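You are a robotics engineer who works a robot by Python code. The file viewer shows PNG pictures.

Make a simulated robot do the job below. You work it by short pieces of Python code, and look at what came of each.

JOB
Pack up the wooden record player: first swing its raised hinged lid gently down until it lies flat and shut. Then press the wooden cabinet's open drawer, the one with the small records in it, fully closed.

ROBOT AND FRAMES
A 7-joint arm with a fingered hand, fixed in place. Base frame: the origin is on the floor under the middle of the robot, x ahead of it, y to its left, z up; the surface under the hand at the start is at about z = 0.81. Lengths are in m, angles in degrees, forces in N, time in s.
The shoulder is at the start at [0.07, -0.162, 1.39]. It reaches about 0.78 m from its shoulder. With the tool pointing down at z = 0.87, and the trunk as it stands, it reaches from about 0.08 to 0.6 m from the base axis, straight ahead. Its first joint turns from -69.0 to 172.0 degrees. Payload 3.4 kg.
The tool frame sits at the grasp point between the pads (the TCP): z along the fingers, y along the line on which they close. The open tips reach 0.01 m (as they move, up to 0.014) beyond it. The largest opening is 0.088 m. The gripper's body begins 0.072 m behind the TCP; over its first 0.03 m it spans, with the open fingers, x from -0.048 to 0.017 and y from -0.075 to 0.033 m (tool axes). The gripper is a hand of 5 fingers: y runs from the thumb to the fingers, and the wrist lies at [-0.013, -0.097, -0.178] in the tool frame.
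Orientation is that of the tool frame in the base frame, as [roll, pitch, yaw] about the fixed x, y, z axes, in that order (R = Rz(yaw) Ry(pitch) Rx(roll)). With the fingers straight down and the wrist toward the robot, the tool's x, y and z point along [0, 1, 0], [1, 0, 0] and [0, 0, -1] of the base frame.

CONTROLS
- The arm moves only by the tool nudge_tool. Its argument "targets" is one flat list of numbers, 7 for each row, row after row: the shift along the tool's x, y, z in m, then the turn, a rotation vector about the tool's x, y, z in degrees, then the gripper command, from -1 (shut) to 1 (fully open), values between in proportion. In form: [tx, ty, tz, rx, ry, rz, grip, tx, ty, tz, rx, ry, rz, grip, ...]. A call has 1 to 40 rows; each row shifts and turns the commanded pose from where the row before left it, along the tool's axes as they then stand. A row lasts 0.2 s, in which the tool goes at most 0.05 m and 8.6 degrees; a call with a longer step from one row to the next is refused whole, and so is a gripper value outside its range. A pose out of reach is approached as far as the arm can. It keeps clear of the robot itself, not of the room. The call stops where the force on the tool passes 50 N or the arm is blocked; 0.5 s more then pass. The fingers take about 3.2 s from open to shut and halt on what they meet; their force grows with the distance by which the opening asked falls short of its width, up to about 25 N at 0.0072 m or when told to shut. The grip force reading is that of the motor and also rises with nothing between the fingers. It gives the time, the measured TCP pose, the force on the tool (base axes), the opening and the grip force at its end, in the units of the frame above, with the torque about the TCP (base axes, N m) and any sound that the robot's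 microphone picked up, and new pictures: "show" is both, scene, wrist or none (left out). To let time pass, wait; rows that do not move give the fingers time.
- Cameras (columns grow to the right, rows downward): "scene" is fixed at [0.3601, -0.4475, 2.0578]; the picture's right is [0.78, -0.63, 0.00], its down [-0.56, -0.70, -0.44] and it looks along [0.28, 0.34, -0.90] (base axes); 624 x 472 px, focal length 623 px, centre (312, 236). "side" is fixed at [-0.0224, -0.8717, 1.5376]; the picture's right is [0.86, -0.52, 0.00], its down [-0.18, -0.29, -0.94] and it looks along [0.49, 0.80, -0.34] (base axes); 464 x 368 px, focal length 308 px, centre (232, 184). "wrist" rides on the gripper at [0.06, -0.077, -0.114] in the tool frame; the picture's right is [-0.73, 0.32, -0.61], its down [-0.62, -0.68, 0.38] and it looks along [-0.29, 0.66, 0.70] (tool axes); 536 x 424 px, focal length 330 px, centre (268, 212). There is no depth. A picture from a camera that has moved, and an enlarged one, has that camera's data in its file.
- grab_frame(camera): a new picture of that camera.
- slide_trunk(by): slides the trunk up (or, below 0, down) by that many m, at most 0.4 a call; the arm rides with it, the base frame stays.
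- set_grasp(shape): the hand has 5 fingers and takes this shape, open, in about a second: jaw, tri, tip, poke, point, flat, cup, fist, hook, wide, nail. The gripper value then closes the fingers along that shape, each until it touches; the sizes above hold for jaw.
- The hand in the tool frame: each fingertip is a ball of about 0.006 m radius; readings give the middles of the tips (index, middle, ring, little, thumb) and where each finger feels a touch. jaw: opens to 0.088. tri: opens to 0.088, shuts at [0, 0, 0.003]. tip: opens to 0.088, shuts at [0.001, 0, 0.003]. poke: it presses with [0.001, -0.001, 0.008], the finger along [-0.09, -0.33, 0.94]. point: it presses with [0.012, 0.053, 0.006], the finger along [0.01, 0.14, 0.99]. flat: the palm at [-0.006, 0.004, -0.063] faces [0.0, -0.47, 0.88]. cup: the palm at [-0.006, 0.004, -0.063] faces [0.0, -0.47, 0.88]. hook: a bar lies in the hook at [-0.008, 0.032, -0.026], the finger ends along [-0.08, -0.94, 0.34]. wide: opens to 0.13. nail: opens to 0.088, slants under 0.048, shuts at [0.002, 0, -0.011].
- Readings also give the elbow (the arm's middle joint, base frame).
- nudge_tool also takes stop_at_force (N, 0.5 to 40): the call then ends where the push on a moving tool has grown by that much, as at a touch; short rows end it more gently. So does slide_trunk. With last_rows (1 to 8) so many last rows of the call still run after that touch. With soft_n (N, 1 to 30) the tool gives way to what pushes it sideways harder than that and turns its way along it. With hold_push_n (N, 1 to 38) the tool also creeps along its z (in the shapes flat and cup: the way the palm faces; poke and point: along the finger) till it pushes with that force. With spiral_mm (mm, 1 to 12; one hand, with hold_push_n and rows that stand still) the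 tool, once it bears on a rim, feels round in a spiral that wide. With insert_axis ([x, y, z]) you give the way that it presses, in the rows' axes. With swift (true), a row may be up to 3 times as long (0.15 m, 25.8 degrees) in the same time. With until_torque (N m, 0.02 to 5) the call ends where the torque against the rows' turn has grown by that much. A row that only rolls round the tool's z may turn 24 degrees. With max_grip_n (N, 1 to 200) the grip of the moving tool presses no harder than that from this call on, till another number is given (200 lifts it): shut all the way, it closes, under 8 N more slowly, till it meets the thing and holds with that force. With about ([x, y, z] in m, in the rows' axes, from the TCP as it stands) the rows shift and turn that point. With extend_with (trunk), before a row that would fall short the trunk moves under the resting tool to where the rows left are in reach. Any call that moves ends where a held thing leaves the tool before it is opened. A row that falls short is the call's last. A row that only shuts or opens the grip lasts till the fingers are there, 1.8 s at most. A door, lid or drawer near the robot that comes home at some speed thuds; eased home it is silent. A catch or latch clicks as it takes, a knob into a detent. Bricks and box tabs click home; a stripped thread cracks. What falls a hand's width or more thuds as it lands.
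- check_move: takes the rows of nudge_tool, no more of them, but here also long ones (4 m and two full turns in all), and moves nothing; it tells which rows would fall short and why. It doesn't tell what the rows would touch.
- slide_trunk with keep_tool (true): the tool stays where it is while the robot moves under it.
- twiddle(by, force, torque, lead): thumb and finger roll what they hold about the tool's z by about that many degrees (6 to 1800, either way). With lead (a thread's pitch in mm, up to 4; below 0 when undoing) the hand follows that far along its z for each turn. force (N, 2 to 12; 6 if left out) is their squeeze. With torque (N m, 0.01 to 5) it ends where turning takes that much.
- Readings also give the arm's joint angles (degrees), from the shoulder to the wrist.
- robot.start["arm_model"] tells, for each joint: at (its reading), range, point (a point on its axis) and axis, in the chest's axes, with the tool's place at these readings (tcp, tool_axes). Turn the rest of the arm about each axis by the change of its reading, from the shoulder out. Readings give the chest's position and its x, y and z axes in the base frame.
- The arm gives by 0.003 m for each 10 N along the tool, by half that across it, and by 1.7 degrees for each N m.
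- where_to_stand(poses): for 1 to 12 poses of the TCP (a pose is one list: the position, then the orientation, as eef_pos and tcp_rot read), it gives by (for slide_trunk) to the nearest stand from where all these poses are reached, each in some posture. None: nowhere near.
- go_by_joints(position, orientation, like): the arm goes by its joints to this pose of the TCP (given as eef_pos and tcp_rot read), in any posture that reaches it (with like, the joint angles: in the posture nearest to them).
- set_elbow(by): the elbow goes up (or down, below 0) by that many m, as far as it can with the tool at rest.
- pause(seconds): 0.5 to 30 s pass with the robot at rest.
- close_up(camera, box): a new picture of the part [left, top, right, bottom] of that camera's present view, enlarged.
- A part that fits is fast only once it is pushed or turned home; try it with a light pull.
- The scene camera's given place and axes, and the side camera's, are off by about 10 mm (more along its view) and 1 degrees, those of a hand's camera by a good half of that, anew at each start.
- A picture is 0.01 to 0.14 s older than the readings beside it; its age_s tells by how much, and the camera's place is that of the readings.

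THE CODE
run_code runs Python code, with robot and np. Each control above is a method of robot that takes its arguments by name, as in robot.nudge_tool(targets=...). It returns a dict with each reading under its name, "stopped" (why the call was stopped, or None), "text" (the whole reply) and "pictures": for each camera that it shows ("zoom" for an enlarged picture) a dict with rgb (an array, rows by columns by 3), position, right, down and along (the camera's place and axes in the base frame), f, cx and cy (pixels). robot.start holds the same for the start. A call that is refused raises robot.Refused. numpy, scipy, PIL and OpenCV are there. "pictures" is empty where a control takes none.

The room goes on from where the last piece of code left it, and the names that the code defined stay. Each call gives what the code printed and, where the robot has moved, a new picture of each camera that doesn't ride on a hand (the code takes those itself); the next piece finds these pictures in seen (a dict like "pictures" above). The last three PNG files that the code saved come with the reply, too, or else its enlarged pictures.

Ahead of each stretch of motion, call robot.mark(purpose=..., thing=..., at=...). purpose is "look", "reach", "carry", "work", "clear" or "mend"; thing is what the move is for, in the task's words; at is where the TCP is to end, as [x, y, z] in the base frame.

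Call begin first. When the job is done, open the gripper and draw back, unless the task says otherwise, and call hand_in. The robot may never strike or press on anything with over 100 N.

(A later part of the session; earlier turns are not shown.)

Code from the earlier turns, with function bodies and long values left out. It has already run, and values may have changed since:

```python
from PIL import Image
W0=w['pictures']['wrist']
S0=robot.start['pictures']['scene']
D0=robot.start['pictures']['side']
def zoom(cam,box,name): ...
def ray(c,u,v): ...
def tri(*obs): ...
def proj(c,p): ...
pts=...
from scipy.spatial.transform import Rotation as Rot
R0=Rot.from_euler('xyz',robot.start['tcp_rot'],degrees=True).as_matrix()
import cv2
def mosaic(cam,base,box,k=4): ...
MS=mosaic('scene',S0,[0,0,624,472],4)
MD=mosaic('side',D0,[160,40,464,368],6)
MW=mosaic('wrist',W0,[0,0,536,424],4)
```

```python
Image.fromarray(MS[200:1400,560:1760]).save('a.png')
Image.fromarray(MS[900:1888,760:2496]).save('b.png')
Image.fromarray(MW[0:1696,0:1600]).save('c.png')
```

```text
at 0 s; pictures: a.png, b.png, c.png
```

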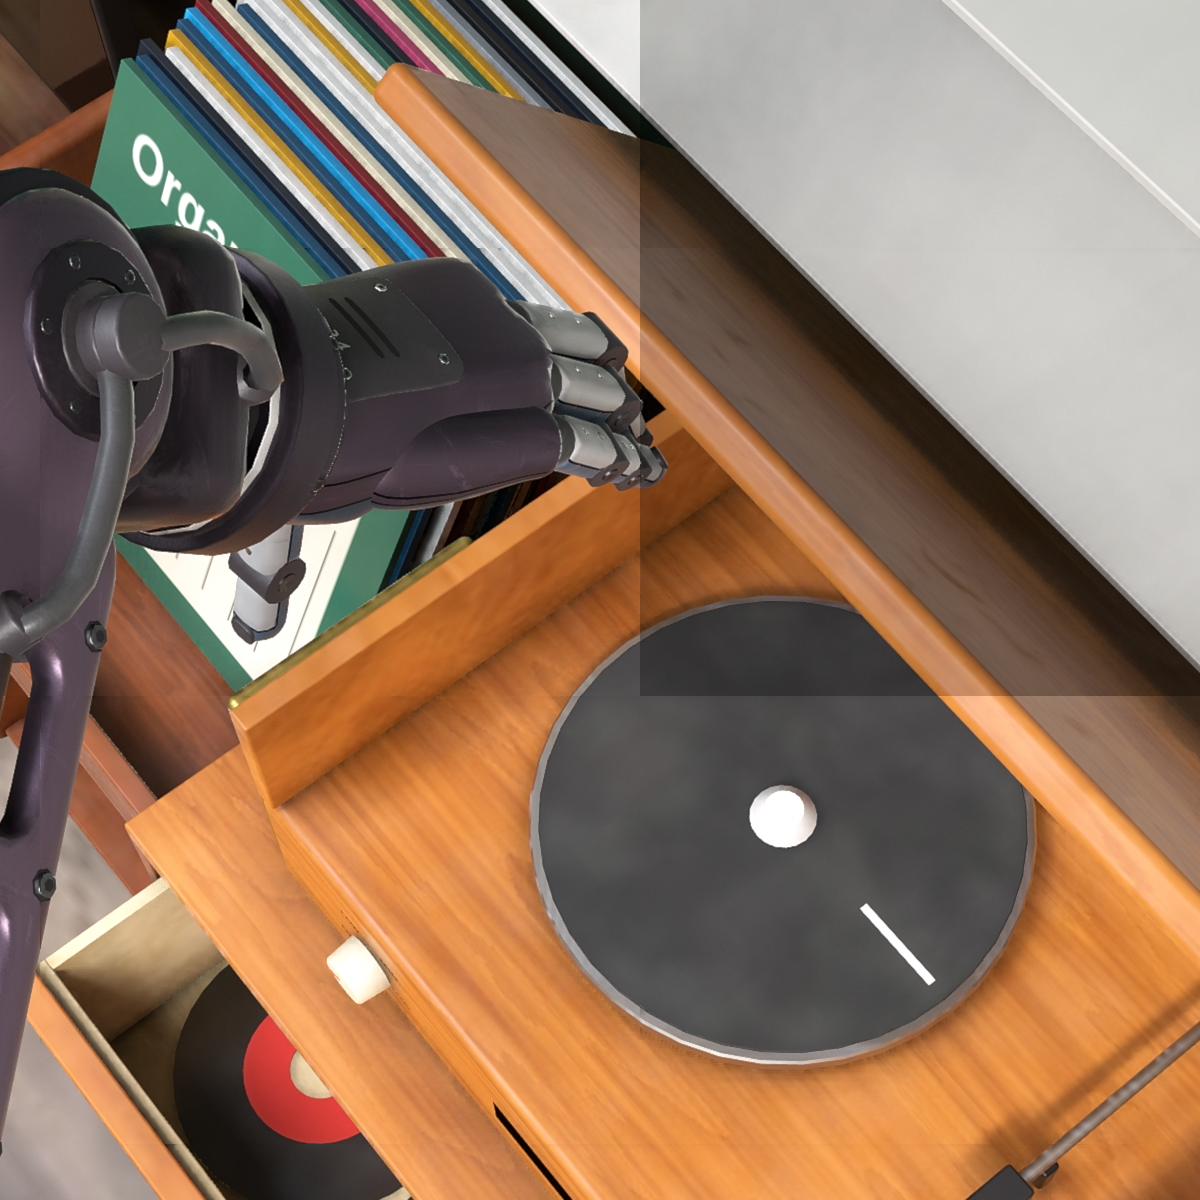

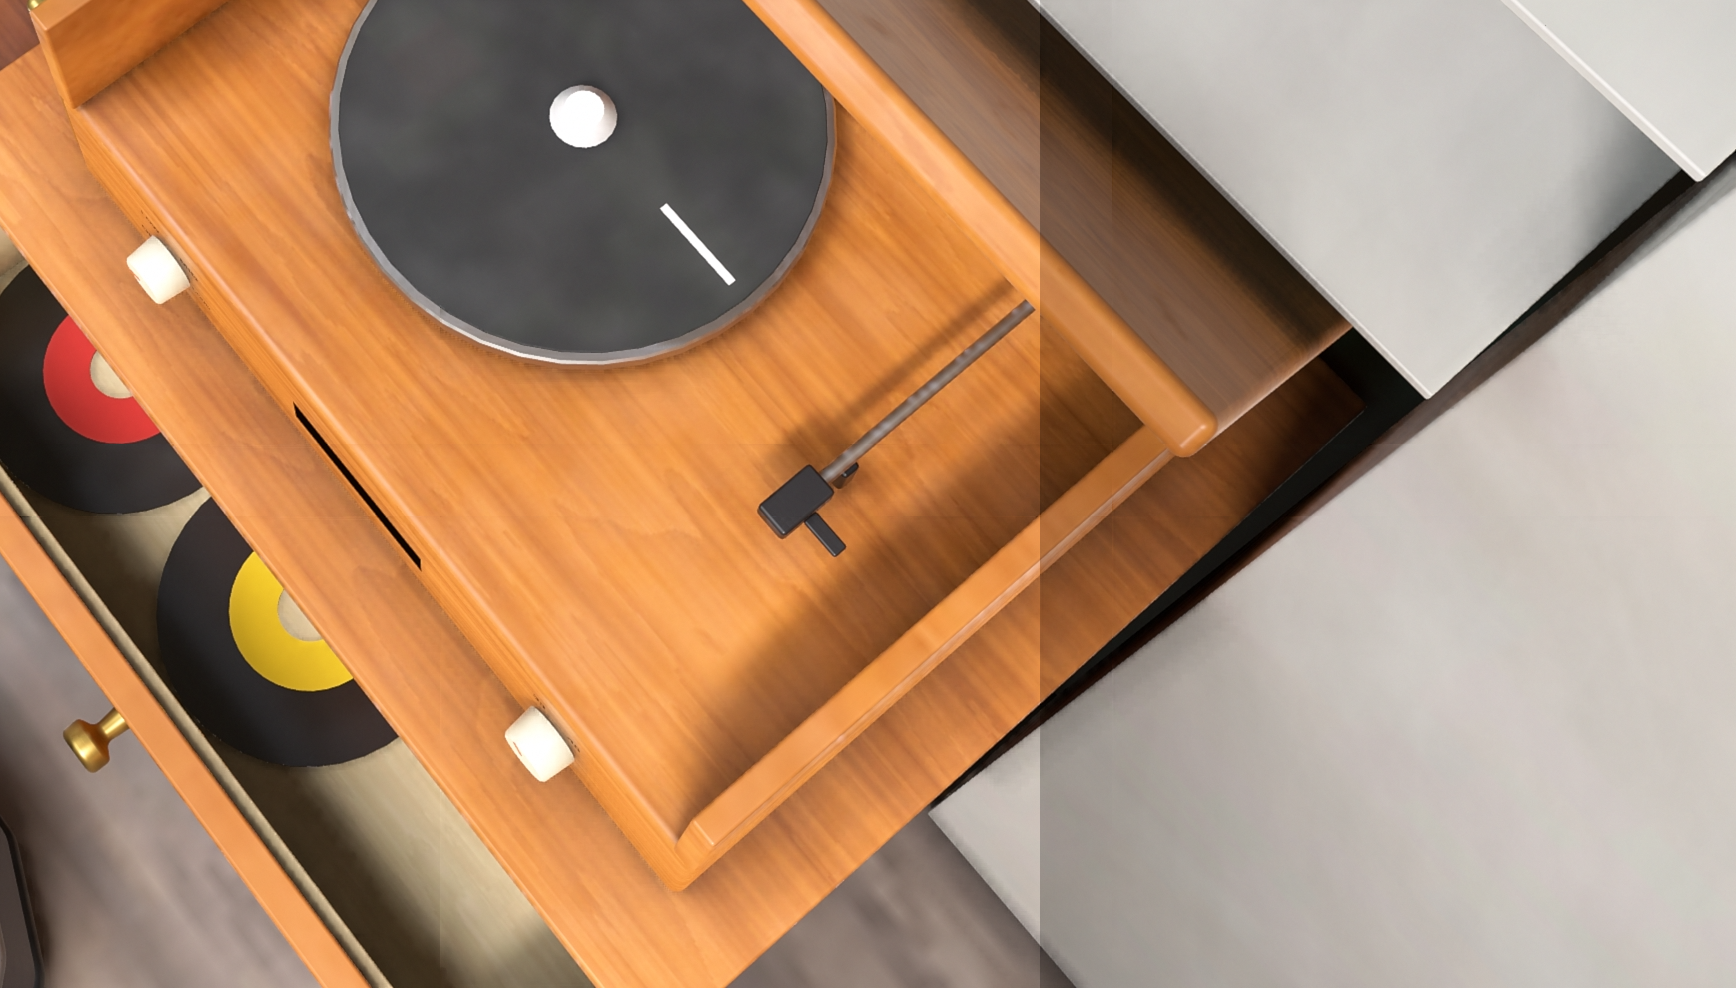

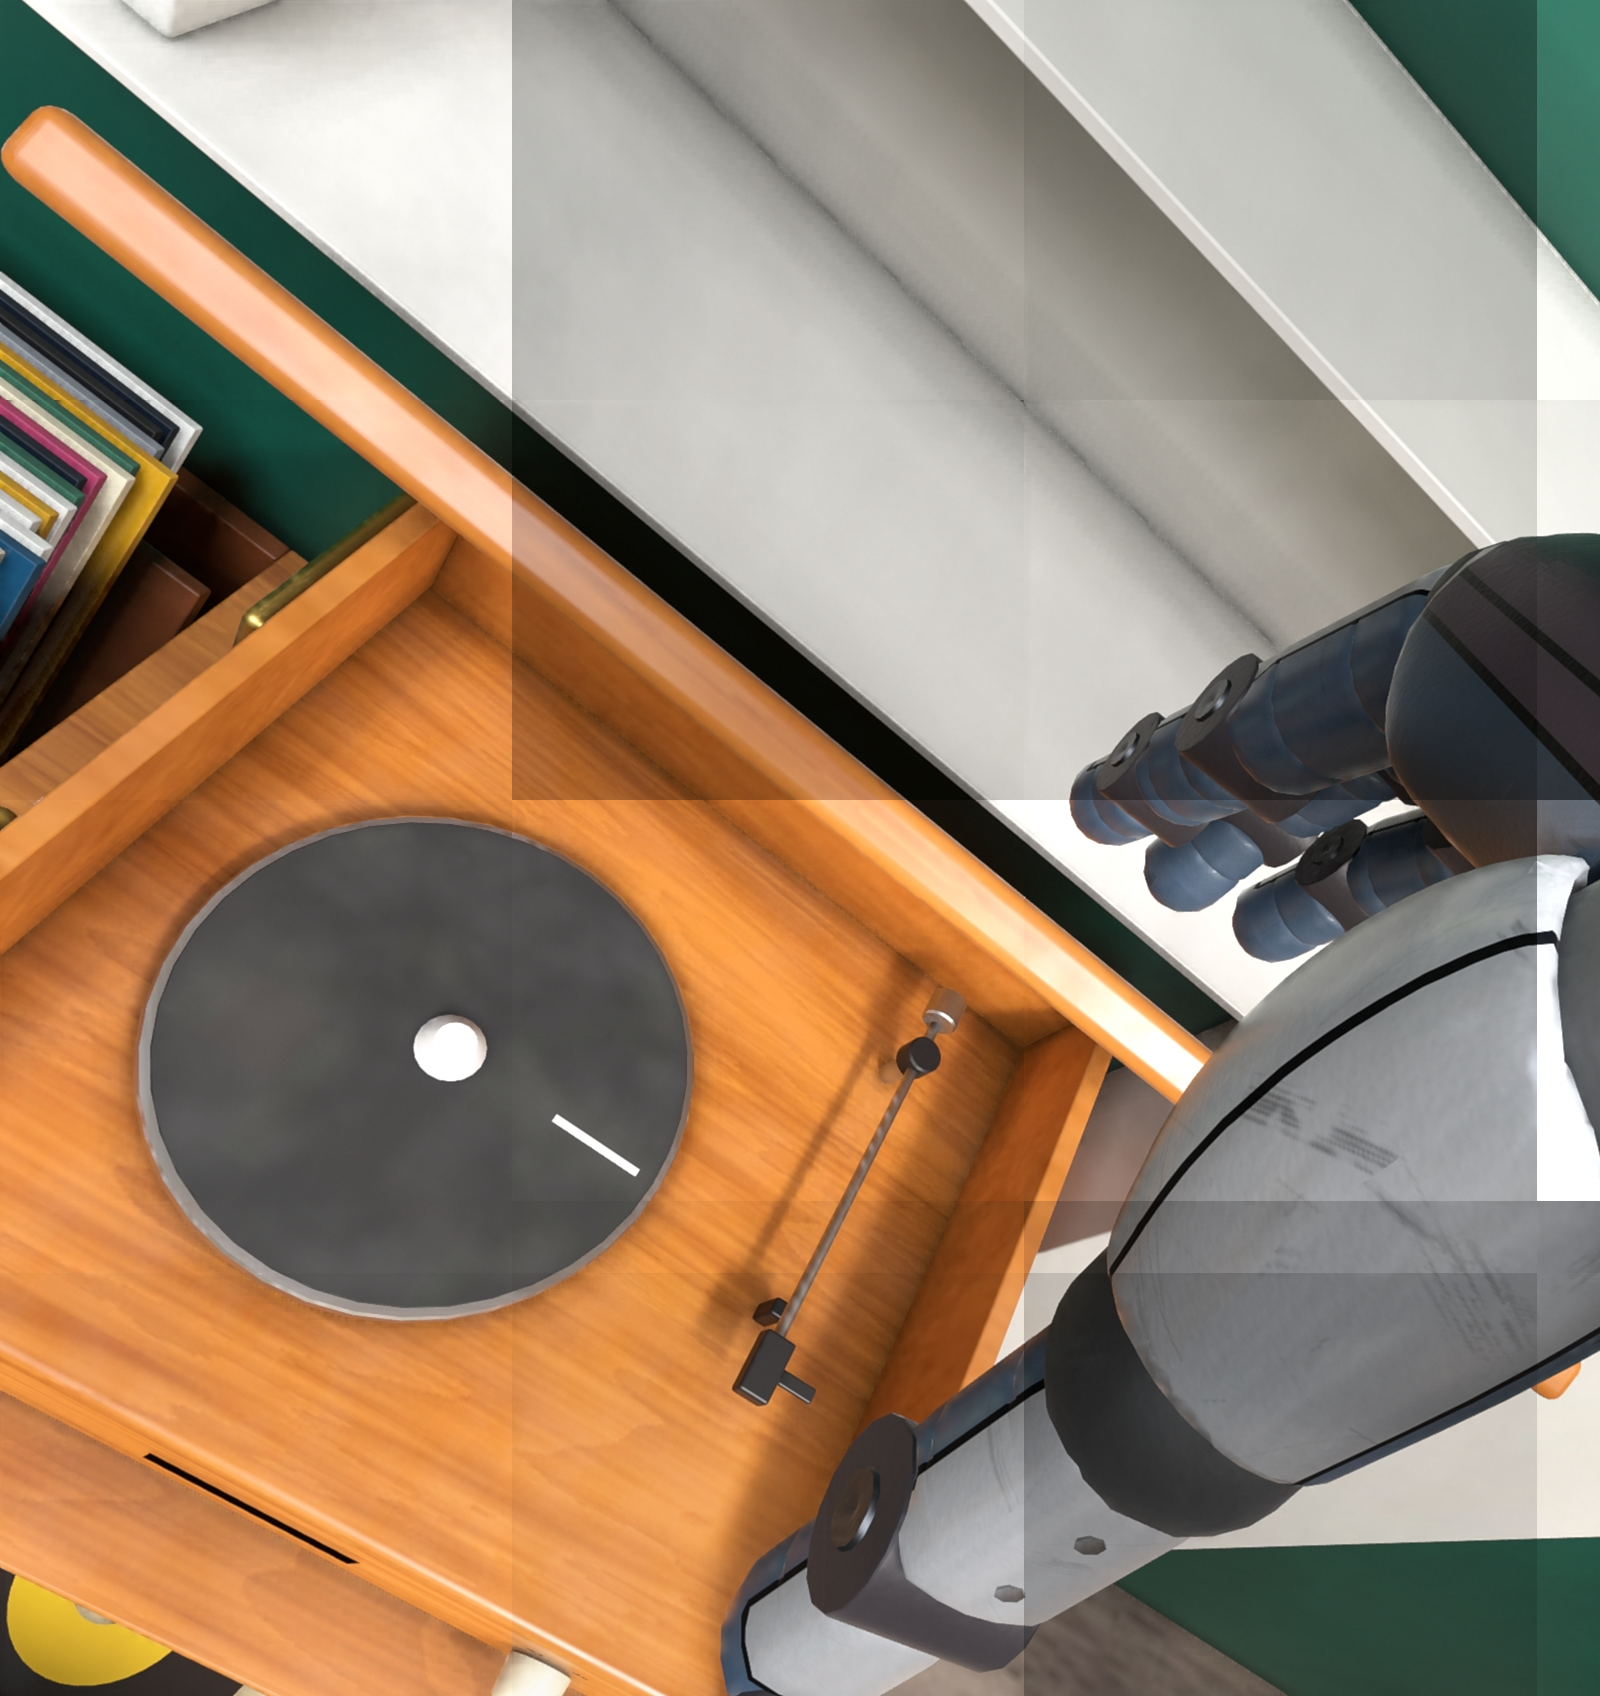

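```python
from scipy.optimize import least_squares
A_=lambda u,v:('S',(u+560)/4,(v+200)/4)
B_=lambda u,v:('S',(u+760)/4,(v+900)/4)
M_=lambda u,v:('D',160+u/6,40+v/6)
C_=lambda u,v:('W',u/4,v/4)
OBS={'m1':[A_(864,906),M_(887,1277),C_(555,1118)],
'm2':[A_(932,982),M_(948,1315),C_(637,1173)],
'sp':[A_(783,817),M_(819,1228),C_(450,1048)],
'lidL':[A_(388,80),M_(593,546),C_(24,128)],
'lidR':[B_(1200,444),M_(1328,736),C_(1565,1383)],
'wLf':[A_(238,718),M_(419,1083)],
'wRf':[B_(704,834),M_(962,1495)],
'wLb':[A_(279,806),M_(427,1214)],
'dTL':[B_(297,403),M_(577,1406),C_(150,1453)],
'dBR':[B_(420,570),M_(681,1545),C_(350,1564)],
'dTR':[B_(421,559),M_(683,1503),C_(359,1562)],
'cabL':[A_(126,825),M_(296,1308)],
'inRL':[M_(885,1072),C_(432,588)],
'piv':[M_(1260,1285),C_(921,1056)],
'head':[B_(796,498),M_(1020,1394),C_(767,1366)],
'dknob':[B_(80,750),M_(336,1797)],
'kR':[B_(524,757),M_(778,1652)],
'kL':[B_(143,281),M_(461,1347)],
'shL':[B_(1427,395),M_(1524,908)],
'shH':[B_(1700,177),M_(1626,432)],
'alb':[A_(122,60),M_(370,945)],
'drIn':[A_(47,965),M_(214,1400)],
'yel':[B_(309,609),M_(557,1783)],
'red':[B_(118,371),M_(406,1598)],
'caseRb':[B_(680,890),M_(938,1836)],
}
tips0=[np.array(robot.start['eef_pos'])+R0@np.array(t) for t in robot.start['fingertips']]
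KN=[(tips0[4],A_(256,622),1.5),(tips0[4],M_(551,338),.6),(tips0[3],A_(652,465),1.5),(tips0[3],M_(777,297),.6),
(tips0[0],M_(715,331),.6),(tips0[1],M_(738,336),.6),(tips0[2],M_(760,329),.6),
(tips0[0],C_(1107,803),3),(tips0[1],C_(1185,870),3),(tips0[2],C_(1275,920),3)]
CAM={'S':S0,'D':D0,'W':W0}
def adj(c,x):
    R=Rot.from_rotvec(x[3:6]).as_matrix()
    o={k:v for k,v in c.items() if k!='rgb'}
    o['position']=c['position']+x[:3]
    for k in('right','down','along'):o[k]=R@c[k]
    o['f']=c['f']*(1+x[6])
    return o
def solve(verbose=True,fs=0.003):
    names=list(OBS)
    x0=np.concatenate([np.zeros(21)]+[tri(*[(CAM[c],u,v) for c,u,v in OBS[n]])[0] for n in names])
    def unpack(x):
        return {k:adj(CAM[k],x[7*i:7*i+7]) for i,k in enumerate('SDW')},{n:x[21+3*i:24+3*i] for i,n in enumerate(names)}
    def res(x):
        cs,P=unpack(x);r=[]
        for i,s in enumerate((1,1,.6)):
            r+=list(x[7*i:7*i+3]/(.01*s))+list(x[7*i+3:7*i+6]/(np.radians(1)*s))+[x[7*i+6]/fs]
        for n in names:
            for c,u,v in OBS[n]: r+=list((proj(cs[c],P[n])-[u,v])/.6)
        for p,(c,u,v),s in KN: r+=list((proj(cs[c],p)-[u,v])/s)
        for a,b in(('lidL','lidR'),('wLf','wRf'),('m1','m2'),('m1','sp'),('kR','kL'),('dTL','dTR'),('yel','red'),('wLb','inRL'),('cabL','caseRb')):
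            r.append((P[a][2]-P[b][2])/.002)
        r+=list((P['shL']-P['shH'])[1:2]/.003)
        return np.array(r)
    s=least_squares(res,x0,loss='soft_l1')
    cs,P=unpack(s.x)
    if verbose:
        print('cost',s.cost)
        for i,k in enumerate('SDW'):print(k,s.x[7*i:7*i+3].round(4),np.degrees(s.x[7*i+3:7*i+6]).round(2),s.x[7*i+6].round(4))
        for n in names:print(n,P[n].round(4),[(proj(cs[c],P[n])-[u,v]).round(1).tolist() for c,u,v in OBS[n]])
        for p,(c,u,v),_ in KN:print(c,(proj(cs[c],p)-[u,v]).round(1))
    return cs,P,s.x
CS,P,X=solve()
```

```text
cost 10.360894756546625
S [ 0.0054 -0.0005 -0.0022] [-1.68  0.46 -0.56] 0.0005
D [ 0.0072  0.0059 -0.0033] [ 0.36 -0.02  0.17] 0.0005
W [ 0.0054 -0.0045  0.001 ] [ 0.36 -0.13 -0.15] -0.0004
m1 [ 0.7134 -0.1814  0.9266] [[-0.1, 0.1], [0.2, -0.3], [-0.0, -0.0]]
m2 [ 0.7132 -0.231   0.9267] [[-0.1, 0.1], [0.1, 0.0], [-0.0, -0.1]]
sp [ 0.7134 -0.121   0.927 ] [[-0.0, -0.0], [0.0, 0.2], [0.0, -0.0]]
lidL [0.6659 0.0738 1.3302] [[-0.1, -0.1], [-0.1, 0.2], [0.1, 0.0]]
lidR [ 0.6635 -0.4353  1.3301] [[0.0, 0.0], [-0.2, 0.1], [0.1, -0.1]]
wLf [0.5259 0.0547 1.0034] [[0.1, 0.0], [-0.1, -0.2]]
wRf [ 0.5236 -0.4143  1.0036] [[-0.1, -0.0], [0.1, 0.1]]
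wLb [0.5277 0.0465 0.9112] [[-0.0, 0.0], [0.1, -0.1]]
dTL [ 0.5229 -0.1314  0.8731] [[-0.6, -0.2], [0.1, 0.2], [0.3, 0.0]]
dBR [ 0.5225 -0.2308  0.848 ] [[0.6, 0.3], [0.2, -0.4], [-0.6, -0.0]]
dTR [ 0.5226 -0.2302  0.8732] [[-0.0, -0.2], [0.1, 0.1], [0.0, 0.1]]
cabL [0.4716 0.1319 0.8122] [[0.0, 0.1], [-0.0, -0.4]]
inRL [0.9303 0.0432 0.9115] [[0.1, 0.1], [-0.1, -0.0]]
piv [ 0.8512 -0.3302  0.9548] [[-0.2, 0.1], [0.1, -0.1]]
head [ 0.6589 -0.3306  0.9542] [[-0.1, 0.0], [0.1, -0.0], [-0.0, -0.0]]
dknob [ 0.3425 -0.1647  0.7073] [[-0.1, 0.0], [0.2, 0.0]]
kR [ 0.5028 -0.3308  0.8622] [[-0.1, 0.0], [0.1, -0.0]]
kL [ 0.5041 -0.0307  0.8622] [[0.2, -0.0], [-0.3, -0.0]]
shL [ 0.7696 -0.4706  1.2465] [[0.0, 0.0], [-0.0, 0.0]]
shH [ 0.7701 -0.4709  1.4473] [[0.1, 0.0], [-0.1, 0.0]]
alb [0.7321 0.4891 0.9025] [[-0.0, 0.0], [0.1, 0.0]]
drIn [0.3957 0.1067 0.7788] [[0.1, -0.0], [-0.1, -0.0]]
yel [ 0.4861 -0.171   0.6462] [[0.0, 0.1], [-0.1, -0.1]]
red [0.4852 0.0093 0.6465] [[0.2, -0.1], [-0.4, 0.1]]
caseRb [ 0.5266 -0.42    0.8128] [[-0.0, -0.1], [0.0, 0.2]]
S [ 3.6 -1.4]
D [0.4 0.1]
S [-1.   0.8]
D [-0.3 -0.6]
D [0.2 0.1]
D [ 0.3 -0. ]
D [-0.6  0.1]
W [0.3 0.7]
W [ 0.2 -0.9]
W [-1.1  1.2]
at 0 s; pictures: none, as the robot has not moved
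```

```python
def onplane(ob,ax,val,cs=None):
    c,u,v=ob;o,d=ray((cs or CS)[c],u,v);return (o+d*(val-o[ax])/d[ax]).round(4)
print('lid right side')
for uv in [(1337,724),(1322,752),(1545,1212),(1532,1256),(1522,1258),(1492,1388),(972,1503),(958,1672)]:
    print(uv,onplane(M_(*uv),1,-0.437),onplane(M_(*uv),1,-0.422))
print('lid left')
for uv in [(585,555),(600,537),(868,952),(640,632),(892,962)]:
    print(uv,onplane(M_(*uv),1,0.074),onplane(M_(*uv),1,0.044))
print('scene lid right')
for uv in [(1217,432),(1186,458),(1350,325)]:print(onplane(B_(*uv),1,-0.436))
print('wrist lid')
for uv in [(50,105),(0,155)]:print(onplane(C_(*uv),1,0.072))
for uv in [(512,472),(512,571),(800,706),(800,800),(1100,965),(1100,1043)]:print(onplane(C_(*uv),2,1.33))
print('white thing',onplane(B_(930,810),2,0))
for z in (0,.5,1,1.5):
    p=onplane(B_(930,810),2,0)+[0,0,z];print(proj(CS['S'],p)*4-[760,900],(proj(CS['D'],p)-[160,40])*6)
print('drawer front')
for uv in [(175,1392),(197,1385),(186,1592)]:print(onplane(M_(*uv),1,0.118))
for uv in [(0,548),(328,987),(0,492),(368,987)]:print(onplane(B_(*uv),2,0.788))
for uv in [(175,1392),(600,1940)]:print(onplane(M_(*uv),2,0.788))
def Rp(a):  # tool z pitched a deg below horizontal, pointing +x
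    a=np.radians(a);z=np.array([np.cos(a),0,-np.sin(a)]);y=np.array([np.sin(a),0,np.cos(a)])
    return np.column_stack([np.cross(y,z),y,z])
eul=lambda R:Rot.from_matrix(R).as_euler('xyz',degrees=True)
H=np.array([0.945,-0.17,1.005])
def lidpose(a,r=0.41,n=0.008,off=0):
    R=Rp(a);return H-R[:,2]*r+R[:,1]*n,Rp(a+off)
ps=[list(lidpose(a)[0])+list(eul(lidpose(a)[1])) for a in (48,36,24,12,0)]
print(np.round(ps,3))
print(robot.where_to_stand(poses=[[float(v) for v in p] for p in ps])['text'])
```

```text
lid right side
(1337, 724) [ 0.6659 -0.437   1.3355] [ 0.6898 -0.422   1.3285]
(1322, 752) [ 0.659  -0.437   1.3248] [ 0.6826 -0.422   1.3175]
(1545, 1212) [ 0.9199 -0.437   1.0349] [ 0.9526 -0.422   1.0174]
(1532, 1256) [ 0.9168 -0.437   1.0094] [ 0.9494 -0.422   0.991 ]
(1522, 1258) [ 0.9069 -0.437   1.0114] [ 0.9392 -0.422   0.9931]
(1492, 1388) [ 0.9062 -0.437   0.9311] [ 0.9384 -0.422   0.91  ]
(972, 1503) [ 0.5027 -0.437   1.024 ] [ 0.5208 -0.422   1.0062]
(958, 1672) [ 0.5063 -0.437   0.9338] [ 0.5245 -0.422   0.9128]
lid left
(585, 555) [0.6605 0.074  1.3257] [0.6389 0.044  1.3324]
(600, 537) [0.6717 0.074  1.336 ] [0.6497 0.044  1.3423]
(868, 952) [0.9322 0.074  0.9991] [0.902  0.044  1.0161]
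(640, 632) [0.7057 0.074  1.2715] [0.6827 0.044  1.2799]
(892, 962) [0.9584 0.074  0.9852] [0.9273 0.044  1.0027]
scene lid right
[ 0.6673 -0.436   1.3369]
[ 0.6463 -0.436   1.3572]
[ 0.8178 -0.436   1.146 ]
wrist lid
[0.6696 0.072  1.3367]
[0.658  0.072  1.3283]
[ 0.6779 -0.0352  1.33  ]
[ 0.6551 -0.0512  1.33  ]
[ 0.6786 -0.1206  1.33  ]
[ 0.6552 -0.1341  1.33  ]
[ 0.6752 -0.2275  1.33  ]
[ 0.6541 -0.2363  1.33  ]
white thing [ 0.8259 -0.483   0.    ]
[930.0399239  809.92128793] [1223.68366004 2641.7825031 ]
[1071.63279143  700.87924392] [1346.55176105 2106.02861318]
[1333.11165956  499.51182516] [1515.65747152 1368.66031789]
[1978.5183504     2.47785712] [1763.15013896  289.49364878]
drawer front
[0.3733 0.118  0.7864]
[0.3893 0.118  0.786 ]
[0.3728 0.118  0.6216]
[ 0.3712 -0.0743  0.788 ]
[ 0.3711 -0.3461  0.788 ]
[ 0.3878 -0.0504  0.788 ]
[ 0.3858 -0.3582  0.788 ]
[0.3725 0.1159 0.788 ]
[ 0.3721 -0.3658  0.788 ]
[[  0.677  -0.17    1.315 138.      0.     90.   ]
 [  0.618  -0.17    1.252 126.      0.     90.   ]
 [  0.574  -0.17    1.179 114.      0.     90.   ]
 [  0.546  -0.17    1.098 102.      0.     90.   ]
 [  0.535  -0.17    1.013  90.      0.     90.   ]]
by: -0.2
at 0 s; pictures: scene, side
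```

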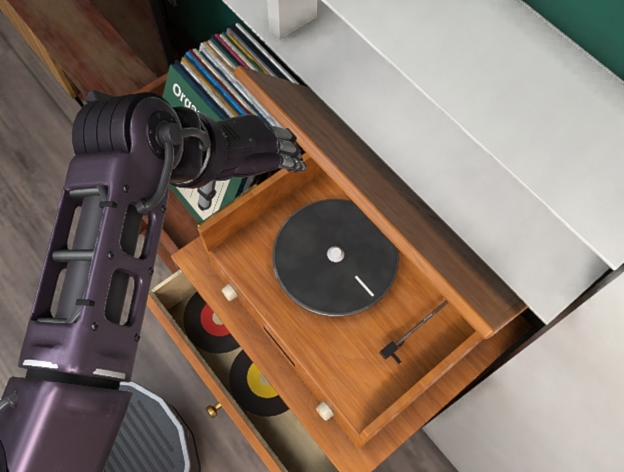

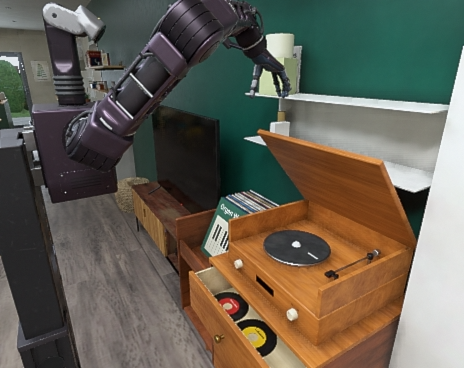

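```python
AM=robot.start['arm_model']
q0=np.array(AM['at']);rng=np.array(AM['range']);PT=np.array(AM['point']);AX=np.array(AM['axis'])
def fk(q,ch=np.array([0.0008,-0.0023,1.39])):
    R=np.eye(3);t=np.zeros(3);pts=[]
    for i in range(7):
        pts.append(R@PT[i]+t+ch)
        Ri=Rot.from_rotvec(AX[i]/np.linalg.norm(AX[i])*np.radians(q[i]-q0[i])).as_matrix()
        t=t+R@(PT[i]-Ri@PT[i]);R=R@Ri
    return R@np.array(AM['tcp'])+t+ch,R@np.array(AM['tool_axes']).T,np.array(pts)
def ik(p,R,qi,dz,w=0.0003):
    ch=np.array([0.0008,-0.0023,1.39+dz])
    def r(q):
        a,b,_=fk(q,ch)
        return np.concatenate([(a-p)*10,Rot.from_matrix(b@R.T).as_rotvec()*3,(q-qi)*w,0.01*((q-rng.mean(1))/(np.ptp(rng,axis=1)/2))**3])
    s=least_squares(r,np.clip(qi,rng[:,0]+.1,rng[:,1]-.1),bounds=(rng[:,0],rng[:,1]))
    a,b,pts=fk(s.x,ch)
    return s.x,np.linalg.norm(a-p),np.degrees(Rot.from_matrix(b@R.T).magnitude()),pts
H=np.array([0.930,-0.17,1.009])
def lidpose(a,r=0.396,n=0.0,off=0):
    R=Rp(a);return H-R[:,2]*r+R[:,1]*n,Rp(a+off)
for dz,off in((-.12,0),(-.12,10),(-.2,0),(-.2,10)):
    print(dz,off);q=q0.copy()
    for a in (50,40,30,20,10,0):
        q,e,er,pts=ik(*lidpose(a,off=off),q,dz);print(a,q.round(0),round(e,4),round(er,1),pts[3].round(2),pts[5].round(2))
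    q,e,er,pts=ik(*lidpose(0,r=.47,off=off),q,dz);print('out',q.round(0),round(e,4),round(er,1),pts[3].round(2),pts[5].round(2))
class Cmd: pass
C=Cmd();C.p=np.array(robot.start['eef_pos']);C.R=R0.copy()
def rows_for(poses,p=None,R=None):
    p=C.p if p is None else p;R=C.R if R is None else R;out=[]
    for pp,RR,g in poses:
        out+=list(R.T@(pp-p))+list(np.degrees(Rot.from_matrix(R.T@RR).as_rotvec()))+[g];p,R=pp,RR
    return [float(v) for v in out]
print(robot.check_move(targets=rows_for([(*lidpose(50,r=.46),0)]+[(*lidpose(a),0) for a in (50,40,30,20,10,0)]))['text'])
for off in (5,10,15):
    ps=[list(lidpose(a,off=off)[0])+list(eul(lidpose(a,off=off)[1])) for a in (50,36,24,12,0)]
    print(off,robot.where_to_stand(poses=[[float(v) for v in p] for p in ps])['text'])
```

```text
-0.12 0
50 [ 119.   43. -110.   94.   38.  -48.   79.] 0.0 0.0 [ 0.29 -0.35  1.38] [ 0.49 -0.18  1.39]
40 [ 107.   53. -105.  114.    9.  -59.   94.] 0.0 0.0 [ 0.27 -0.39  1.32] [ 0.43 -0.18  1.3 ]
30 [  91.   57. -104.  124.  -19.  -69.  105.] 0.0 0.0 [ 0.26 -0.41  1.27] [ 0.38 -0.18  1.21]
20 [  71.   57. -101.  122.  -47.  -77.  113.] 0.0 0.0 [ 0.25 -0.41  1.2 ] [ 0.36 -0.18  1.11]
10 [ 50.  52. -93. 109. -72. -81. 122.] 0.0 0.0 [ 0.23 -0.39  1.13] [ 0.35 -0.18  1.01]
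0 [ 30.  40. -76.  85. -96. -81. 136.] 0.0 0.0 [ 0.2  -0.34  1.05] [ 0.36 -0.18  0.91]
out [  14.   45.  -66.   98. -105.  -81.  131.] 0.0 0.0 [ 0.14 -0.36  1.04] [ 0.28 -0.18  0.91]
-0.12 10
50 [ 125.   38. -117.   86.   60.  -45.   67.] 0.0 0.0 [ 0.29 -0.33  1.41] [ 0.5  -0.18  1.42]
40 [ 115.   51. -110.  110.   27.  -56.   88.] 0.0 0.0 [ 0.27 -0.38  1.35] [ 0.44 -0.18  1.34]
30 [ 100.   57. -108.  124.   -2.  -66.  101.] 0.0 0.0 [ 0.26 -0.41  1.3 ] [ 0.39 -0.18  1.25]
20 [  81.   58. -107.  126.  -31.  -75.  109.] 0.0 0.0 [ 0.25 -0.41  1.23] [ 0.36 -0.18  1.15]
10 [  59.   54. -101.  117.  -58.  -80.  118.] 0.0 0.0 [ 0.24 -0.4   1.16] [ 0.34 -0.18  1.05]
0 [ 39.  46. -89.  96. -81. -81. 129.] 0.0 0.0 [ 0.22 -0.36  1.09] [ 0.34 -0.18  0.94]
out [ 22.  51. -78. 108. -90. -81. 123.] 0.0 0.0 [ 0.16 -0.38  1.07] [ 0.27 -0.18  0.94]
-0.2 0
50 [ 129.   39. -113.   85.   55.  -45.   68.] 0.0 0.0 [ 0.28 -0.33  1.35] [ 0.49 -0.18  1.39]
40 [ 120.   51. -107.  110.   24.  -56.   87.] 0.0 0.0 [ 0.26 -0.38  1.29] [ 0.43 -0.18  1.3 ]
30 [ 106.   58. -105.  125.   -4.  -67.   99.] 0.0 0.0 [ 0.25 -0.41  1.24] [ 0.38 -0.18  1.21]
20 [  87.   60. -104.  129.  -33.  -76.  107.] 0.0 0.0 [ 0.25 -0.41  1.17] [ 0.36 -0.18  1.11]
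10 [ 64.  57. -98. 122. -61. -81. 114.] 0.0 0.0 [ 0.24 -0.41  1.1 ] [ 0.35 -0.18  1.01]
0 [ 41.  49. -83. 103. -85. -81. 125.] 0.0 0.0 [ 0.22 -0.38  1.02] [ 0.36 -0.18  0.91]
out [ 24.  54. -73. 117. -94. -81. 119.] 0.0 0.0 [ 0.16 -0.4   1.01] [ 0.28 -0.18  0.91]
-0.2 10
50 [ 133.   33. -119.   74.   78.  -45.   52.] 0.0 0.0 [ 0.28 -0.31  1.37] [ 0.5  -0.18  1.42]
40 [ 127.   48. -111.  104.   42.  -54.   78.] 0.0 0.0 [ 0.26 -0.37  1.32] [ 0.44 -0.18  1.34]
30 [ 115.   57. -108.  123.   14.  -64.   94.] 0.0 0.0 [ 0.25 -0.4   1.26] [ 0.39 -0.18  1.25]
20 [  97.   60. -108.  132.  -16.  -73.  104.] 0.0 0.0 [ 0.25 -0.42  1.2 ] [ 0.36 -0.18  1.15]
10 [  74.   59. -105.  128.  -46.  -80.  111.] 0.0 0.0 [ 0.25 -0.41  1.13] [ 0.34 -0.18  1.05]
0 [ 50.  53. -93. 112. -71. -81. 120.] 0.0 0.0 [ 0.23 -0.39  1.06] [ 0.34 -0.18  0.94]
out [ 32.  58. -81. 125. -81. -81. 112.] 0.0 0.0 [ 0.17 -0.41  1.03] [ 0.27 -0.18  0.94]
every row is in reach
fingertips at the last pose, as now bent (base frame): [[0.535, -0.164, 1.059], [0.536, -0.178, 1.06], [0.533, -0.192, 1.06], [0.517, -0.205, 1.058], [0.534, -0.169, 0.96]]
5 by: -0.1
10 by: -0.1
15 by: -0.1
at 0 s; pictures: scene, side
```

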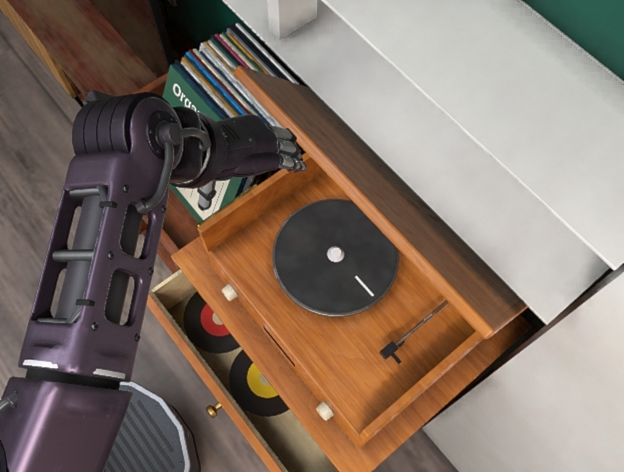

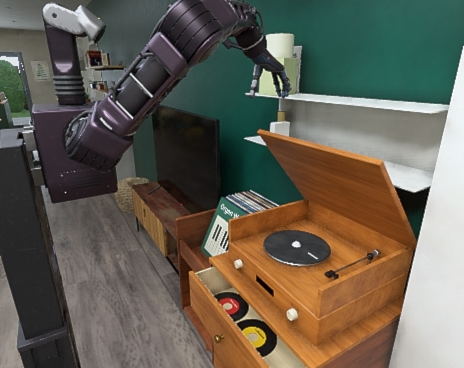

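```python
from scipy.spatial.transform import Slerp
def sync(r):
    C.p=np.array(r['eef_pos']);C.R=Rot.from_euler('xyz',r['tcp_rot'],degrees=True).as_matrix()
def ease(n):
    t=np.arange(1,n+1)/n;return (1-np.cos(np.pi*t))/2
def line(p1,R1,g,n,p0=None,Ra=None):
    p0=C.p if p0 is None else p0;Ra=C.R if Ra is None else Ra
    sl=Slerp([0,1],Rot.from_matrix([Ra,R1]))
    return [(p0+(p1-p0)*s,sl(min(s,1)).as_matrix(),g) for s in ease(n)]
def go(poses,**kw):
    r=robot.nudge_tool(targets=rows_for(poses),**kw)
    if r['stopped']:sync(r)
    else:C.p,C.R=poses[-1][0].copy(),poses[-1][1].copy()
    print(r['text']);return r
H=np.array([0.930,-0.24,1.009]);A0=np.degrees(np.arctan2(1.330-1.009,0.930-0.6645));print(A0,np.hypot(1.330-1.009,0.930-0.6645))
pp,RR=lidpose(A0,r=0.455,off=5)
robot.mark(purpose='reach',thing="record player's lid",at=[float(v) for v in lidpose(A0)[0]])
r=robot.slide_trunk(by=-0.11);print(r['text']);sync(r)
r=go(line(pp,RR,0.3,9),show='wrist')
W1=r['pictures']['wrist']
Image.fromarray(W1['rgb']).resize((1072,848),Image.LANCZOS).save('w.png')
Z1=zoom('side',[270,100,386,192],'z1')
Z2=zoom('scene',[280,140,436,258],'z2')
```

```text
50.40575401497827 0.4165708223099647
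time: 1.9
eef_pos: [0.5268, -0.1513, 1.3681]
tcp_rot: [180.0, -0.1, 90.0]
contact_force: [0.4, -0.7, -0.4]
torque: [-0.02, -0.01, 0.02]
grip_width: 0.0878
finger_force: 0.1
shape: jaw
fingertips: [[0.0053, 0.0484, 0.0023], [-0.0095, 0.0506, 0.0034], [-0.0231, 0.0491, -0.0003], [-0.0356, 0.0483, -0.0168], [0.0, -0.0497, 0.0014]]
joint angles: [146.2, 35.9, -121.4, 89.1, 106.7, -71.2, 46.2]
elbow: [0.2318, -0.3236, 1.4924]
trunk travel left (down, up): [-0.767, 0.173]
chest position: [0.0018, -0.0031, 1.2803]
chest axes: [[1.0, 0.0, -0.0005], [0.0, 1.0, 0.0015], [0.0005, -0.0015, 1.0]]
time: 4.6
eef_pos: [0.6395, -0.2393, 1.3596]
tcp_rot: [145.7, 0.0, 90.0]
contact_force: [-0.3, 0.0, 0.0]
torque: [-0.01, 0.01, 0.03]
grip_width: 0.0586
finger_force: 0.1
shape: jaw
fingertips: [[0.0056, 0.0353, 0.0046], [-0.0089, 0.0351, 0.0028], [-0.0232, 0.0348, 0.0003], [-0.0362, 0.0362, -0.011], [0.0006, -0.0353, 0.0031]]
joint angles: [135.4, 49.9, -122.2, 93.4, 60.9, -41.8, 61.7]
elbow: [0.2317, -0.3828, 1.428]
joints allow a turn about the tool's z of: [100.0, -20.0]
trunk travel left (down, up): [-0.767, 0.173]
chest position: [0.0021, -0.0036, 1.2807]
chest axes: [[1.0, 0.0, -0.0008], [0.0, 1.0, 0.0019], [0.0008, -0.0019, 1.0]]
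z1 (368, 464, 3) {'position': array([-0.0224, -0.8717,  1.5376]), 'right': array([ 0.8555, -0.5177,  0.    ]), 'down': array([-0.1774, -0.2931, -0.9395]), 'along': array([ 0.4864,  0.8038, -0.3426]), 'f': 1232.4, 'cx': -152.0, 'cy': 336.0, 'age_s': 0.027}
z2 (472, 624, 3) {'position': array([ 0.3601, -0.4475,  2.0578]), 'right': array([ 0.7777, -0.6286,  0.    ]), 'down': array([-0.5649, -0.6989, -0.4387]), 'along': array([ 0.2758,  0.3412, -0.8986]), 'f': 2492.0, 'cx': 128.0, 'cy': 384.0, 'age_s': 0.037}
at 5 s; pictures: scene, side, w.png, z1.png, z2.png
```

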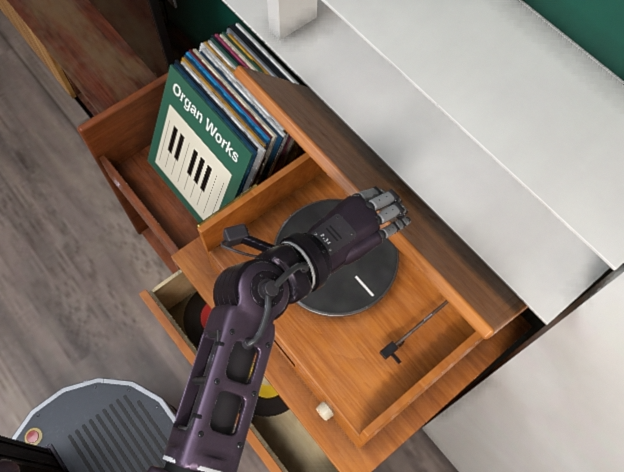

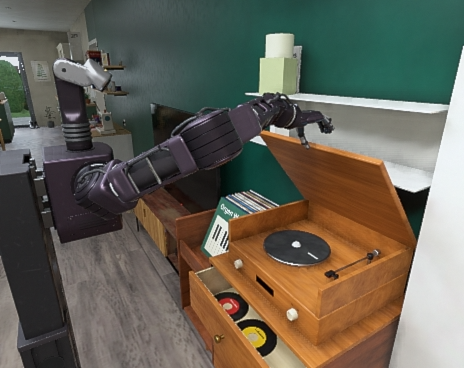

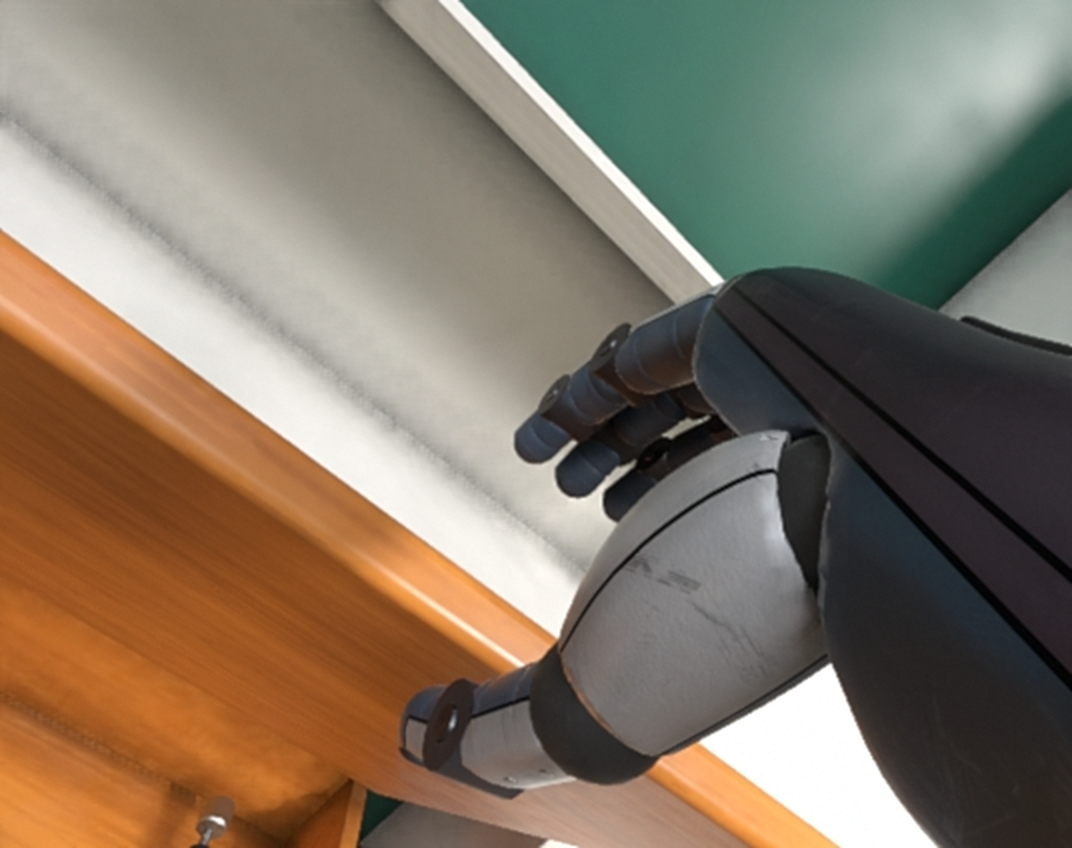

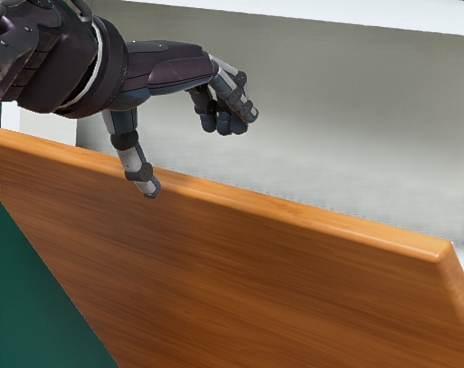

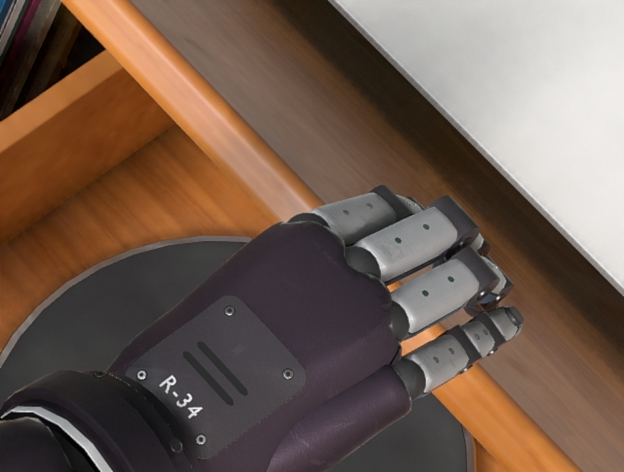

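```python
def wcam(w):
    Ra=np.column_stack([W0[k] for k in('right','down','along')]);Rb=np.column_stack([w[k] for k in('right','down','along')])
    T=Rb@Ra.T;x=X[14:21].copy();x[:3]=T@x[:3];x[3:6]=T@x[3:6];return adj(w,x)
def overlay(pic,c,segs,name,k=2,pts=()):
    im=cv2.resize(pic['rgb'],None,fx=k,fy=k,interpolation=cv2.INTER_CUBIC)
    for a,b in segs:
        for s in np.linspace(0,1,60):
            p=np.array(a)*(1-s)+np.array(b)*s
            if (p-c['position'])@c['along']>0.02:cv2.circle(im,tuple(int(v) for v in proj(c,p)*k),1,(0,255,255),-1)
    for p in pts:cv2.circle(im,tuple(int(v) for v in proj(c,p)*k),3,(255,0,0),-1)
    Image.fromarray(im).save(name)
n=Rp(A0)[:,1]*0.008
segs=[(P['lidL']+n,P['lidR']+n),(P['lidL']-n,P['lidR']-n)]
def tipsw(r):
    R=Rot.from_euler('xyz',r['tcp_rot'],degrees=True).as_matrix();return [np.array(r['eef_pos'])+R@np.array(t) for t in r['fingertips']]
overlay(W1,wcam(W1),segs,'w.png',pts=tipsw(r))
overlay(Z1,adj(Z1,X[7:14]),segs,'z1.png',pts=tipsw(r))
print(robot.check_move(targets=rows_for([(*lidpose(a,r=.399,off=5),0) for a in (A0,45,40,35,30,25,20,15,10,5,0,-1)]+[(*lidpose(0,r=.47,off=5),0)]))['text'])
```

```text
every row is in reach
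fingertips at the last pose, as now bent (base frame): [[0.466, -0.234, 1.044], [0.465, -0.248, 1.044], [0.462, -0.262, 1.044], [0.451, -0.275, 1.047], [0.459, -0.239, 0.974]]
at 5 s; pictures: scene, side, w.png, z1.png
```

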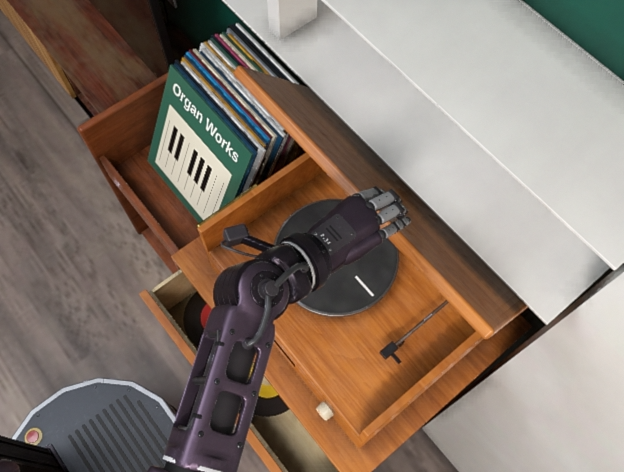

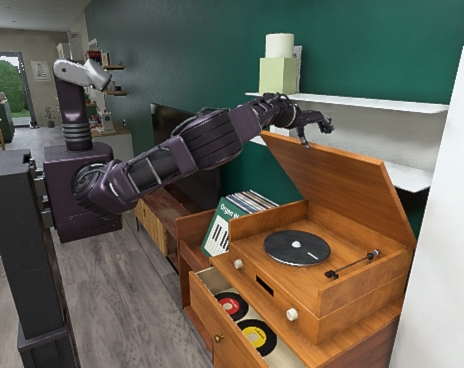

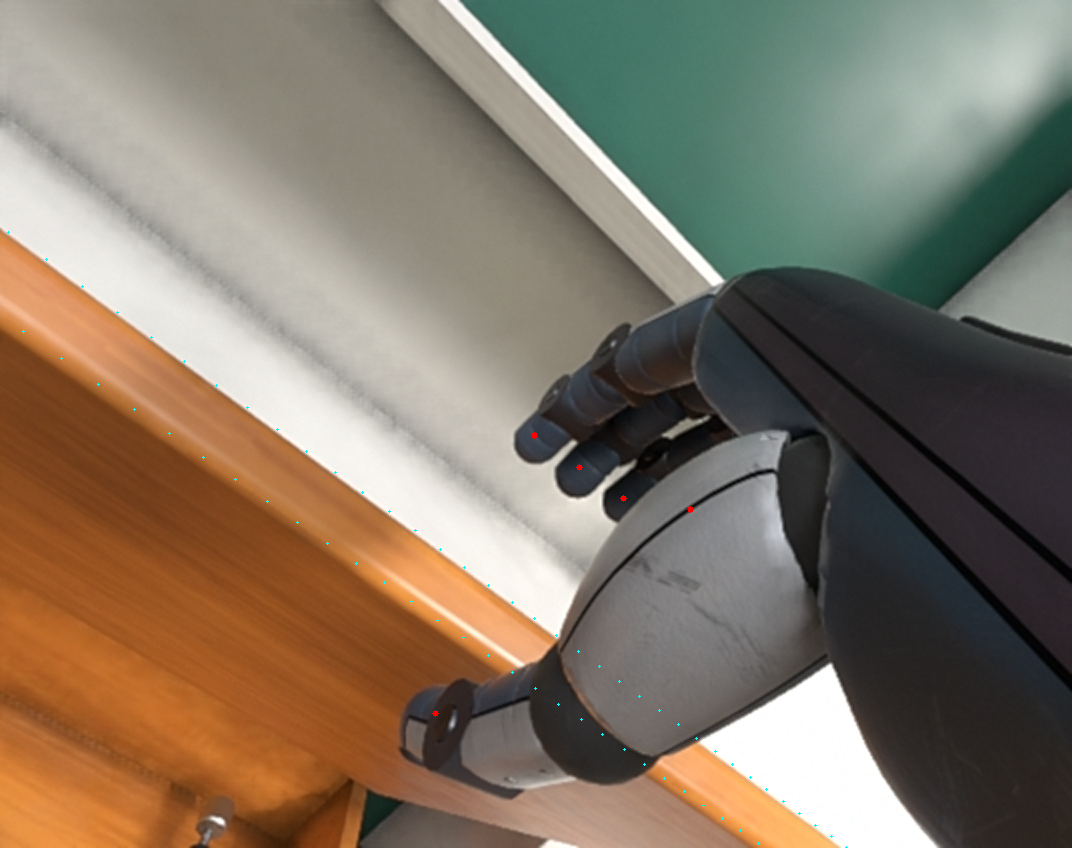

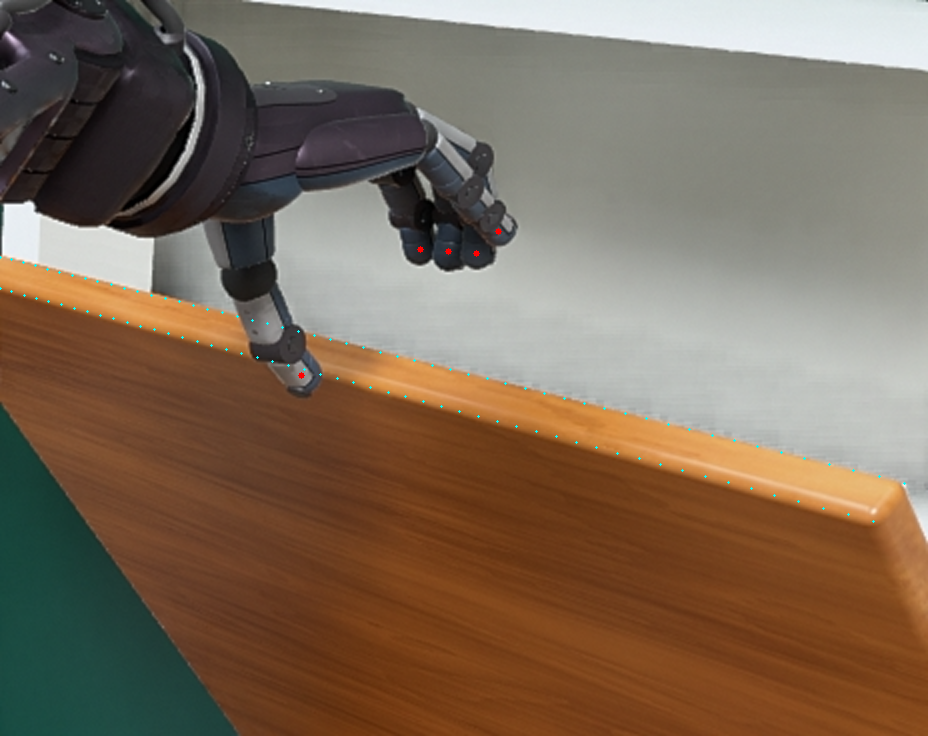

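```python
RG=0.399
pp,RR=lidpose(A0,r=RG,off=2)
ps=line(pp,RR,0.0,6)
r=go(ps+[(pp,RR,-1)],max_grip_n=10,show='wrist')
W2=r['pictures']['wrist']
overlay(W2,wcam(W2),segs,'w.png',pts=tipsw(r))
Z1=zoom('side',[270,100,386,192],'z1')
overlay(Z1,adj(Z1,X[7:14]),segs,'z1.png',pts=tipsw(r))
```

```text
time: 8.3
eef_pos: [0.6759, -0.2387, 1.3174]
tcp_rot: [142.7, 0.4, 90.1]
contact_force: [1.8, 0.3, 1.9]
torque: [-0.11, 0.01, 0.05]
grip_width: 0.0161
finger_force: 10.4
shape: jaw
fingertips: [[0.0052, 0.015, 0.0034], [-0.0088, 0.0136, 0.0029], [-0.0224, 0.0143, -0.0001], [-0.0365, 0.0133, -0.0103], [0.0005, -0.0126, 0.0027]]
touch: [[0.0064, 0.0095, 0.0032], [-0.009, 0.0101, 0.0022], [-0.0228, 0.0092, 0.0001], [-0.0356, 0.009, -0.01], [0.0007, -0.0081, 0.0022]]
joint angles: [126.2, 48.3, -121.6, 90.1, 46.0, -36.5, 72.4]
elbow: [0.2597, -0.3789, 1.4035]
joints allow a turn about the tool's z of: [110.0, -20.0]
trunk travel left (down, up): [-0.767, 0.173]
chest position: [0.0025, -0.0031, 1.2801]
chest axes: [[1.0, 0.0, -0.0013], [0.0, 1.0, 0.0019], [0.0013, -0.0019, 1.0]]
z1 (368, 464, 3) {'position': array([-0.0224, -0.8717,  1.5376]), 'right': array([ 0.8555, -0.5177,  0.    ]), 'down': array([-0.1774, -0.2931, -0.9395]), 'along': array([ 0.4864,  0.8038, -0.3426]), 'f': 1232.4, 'cx': -152.0, 'cy': 336.0, 'age_s': 0.037}
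at 8 s; pictures: scene, side, w.png, z1.png
```

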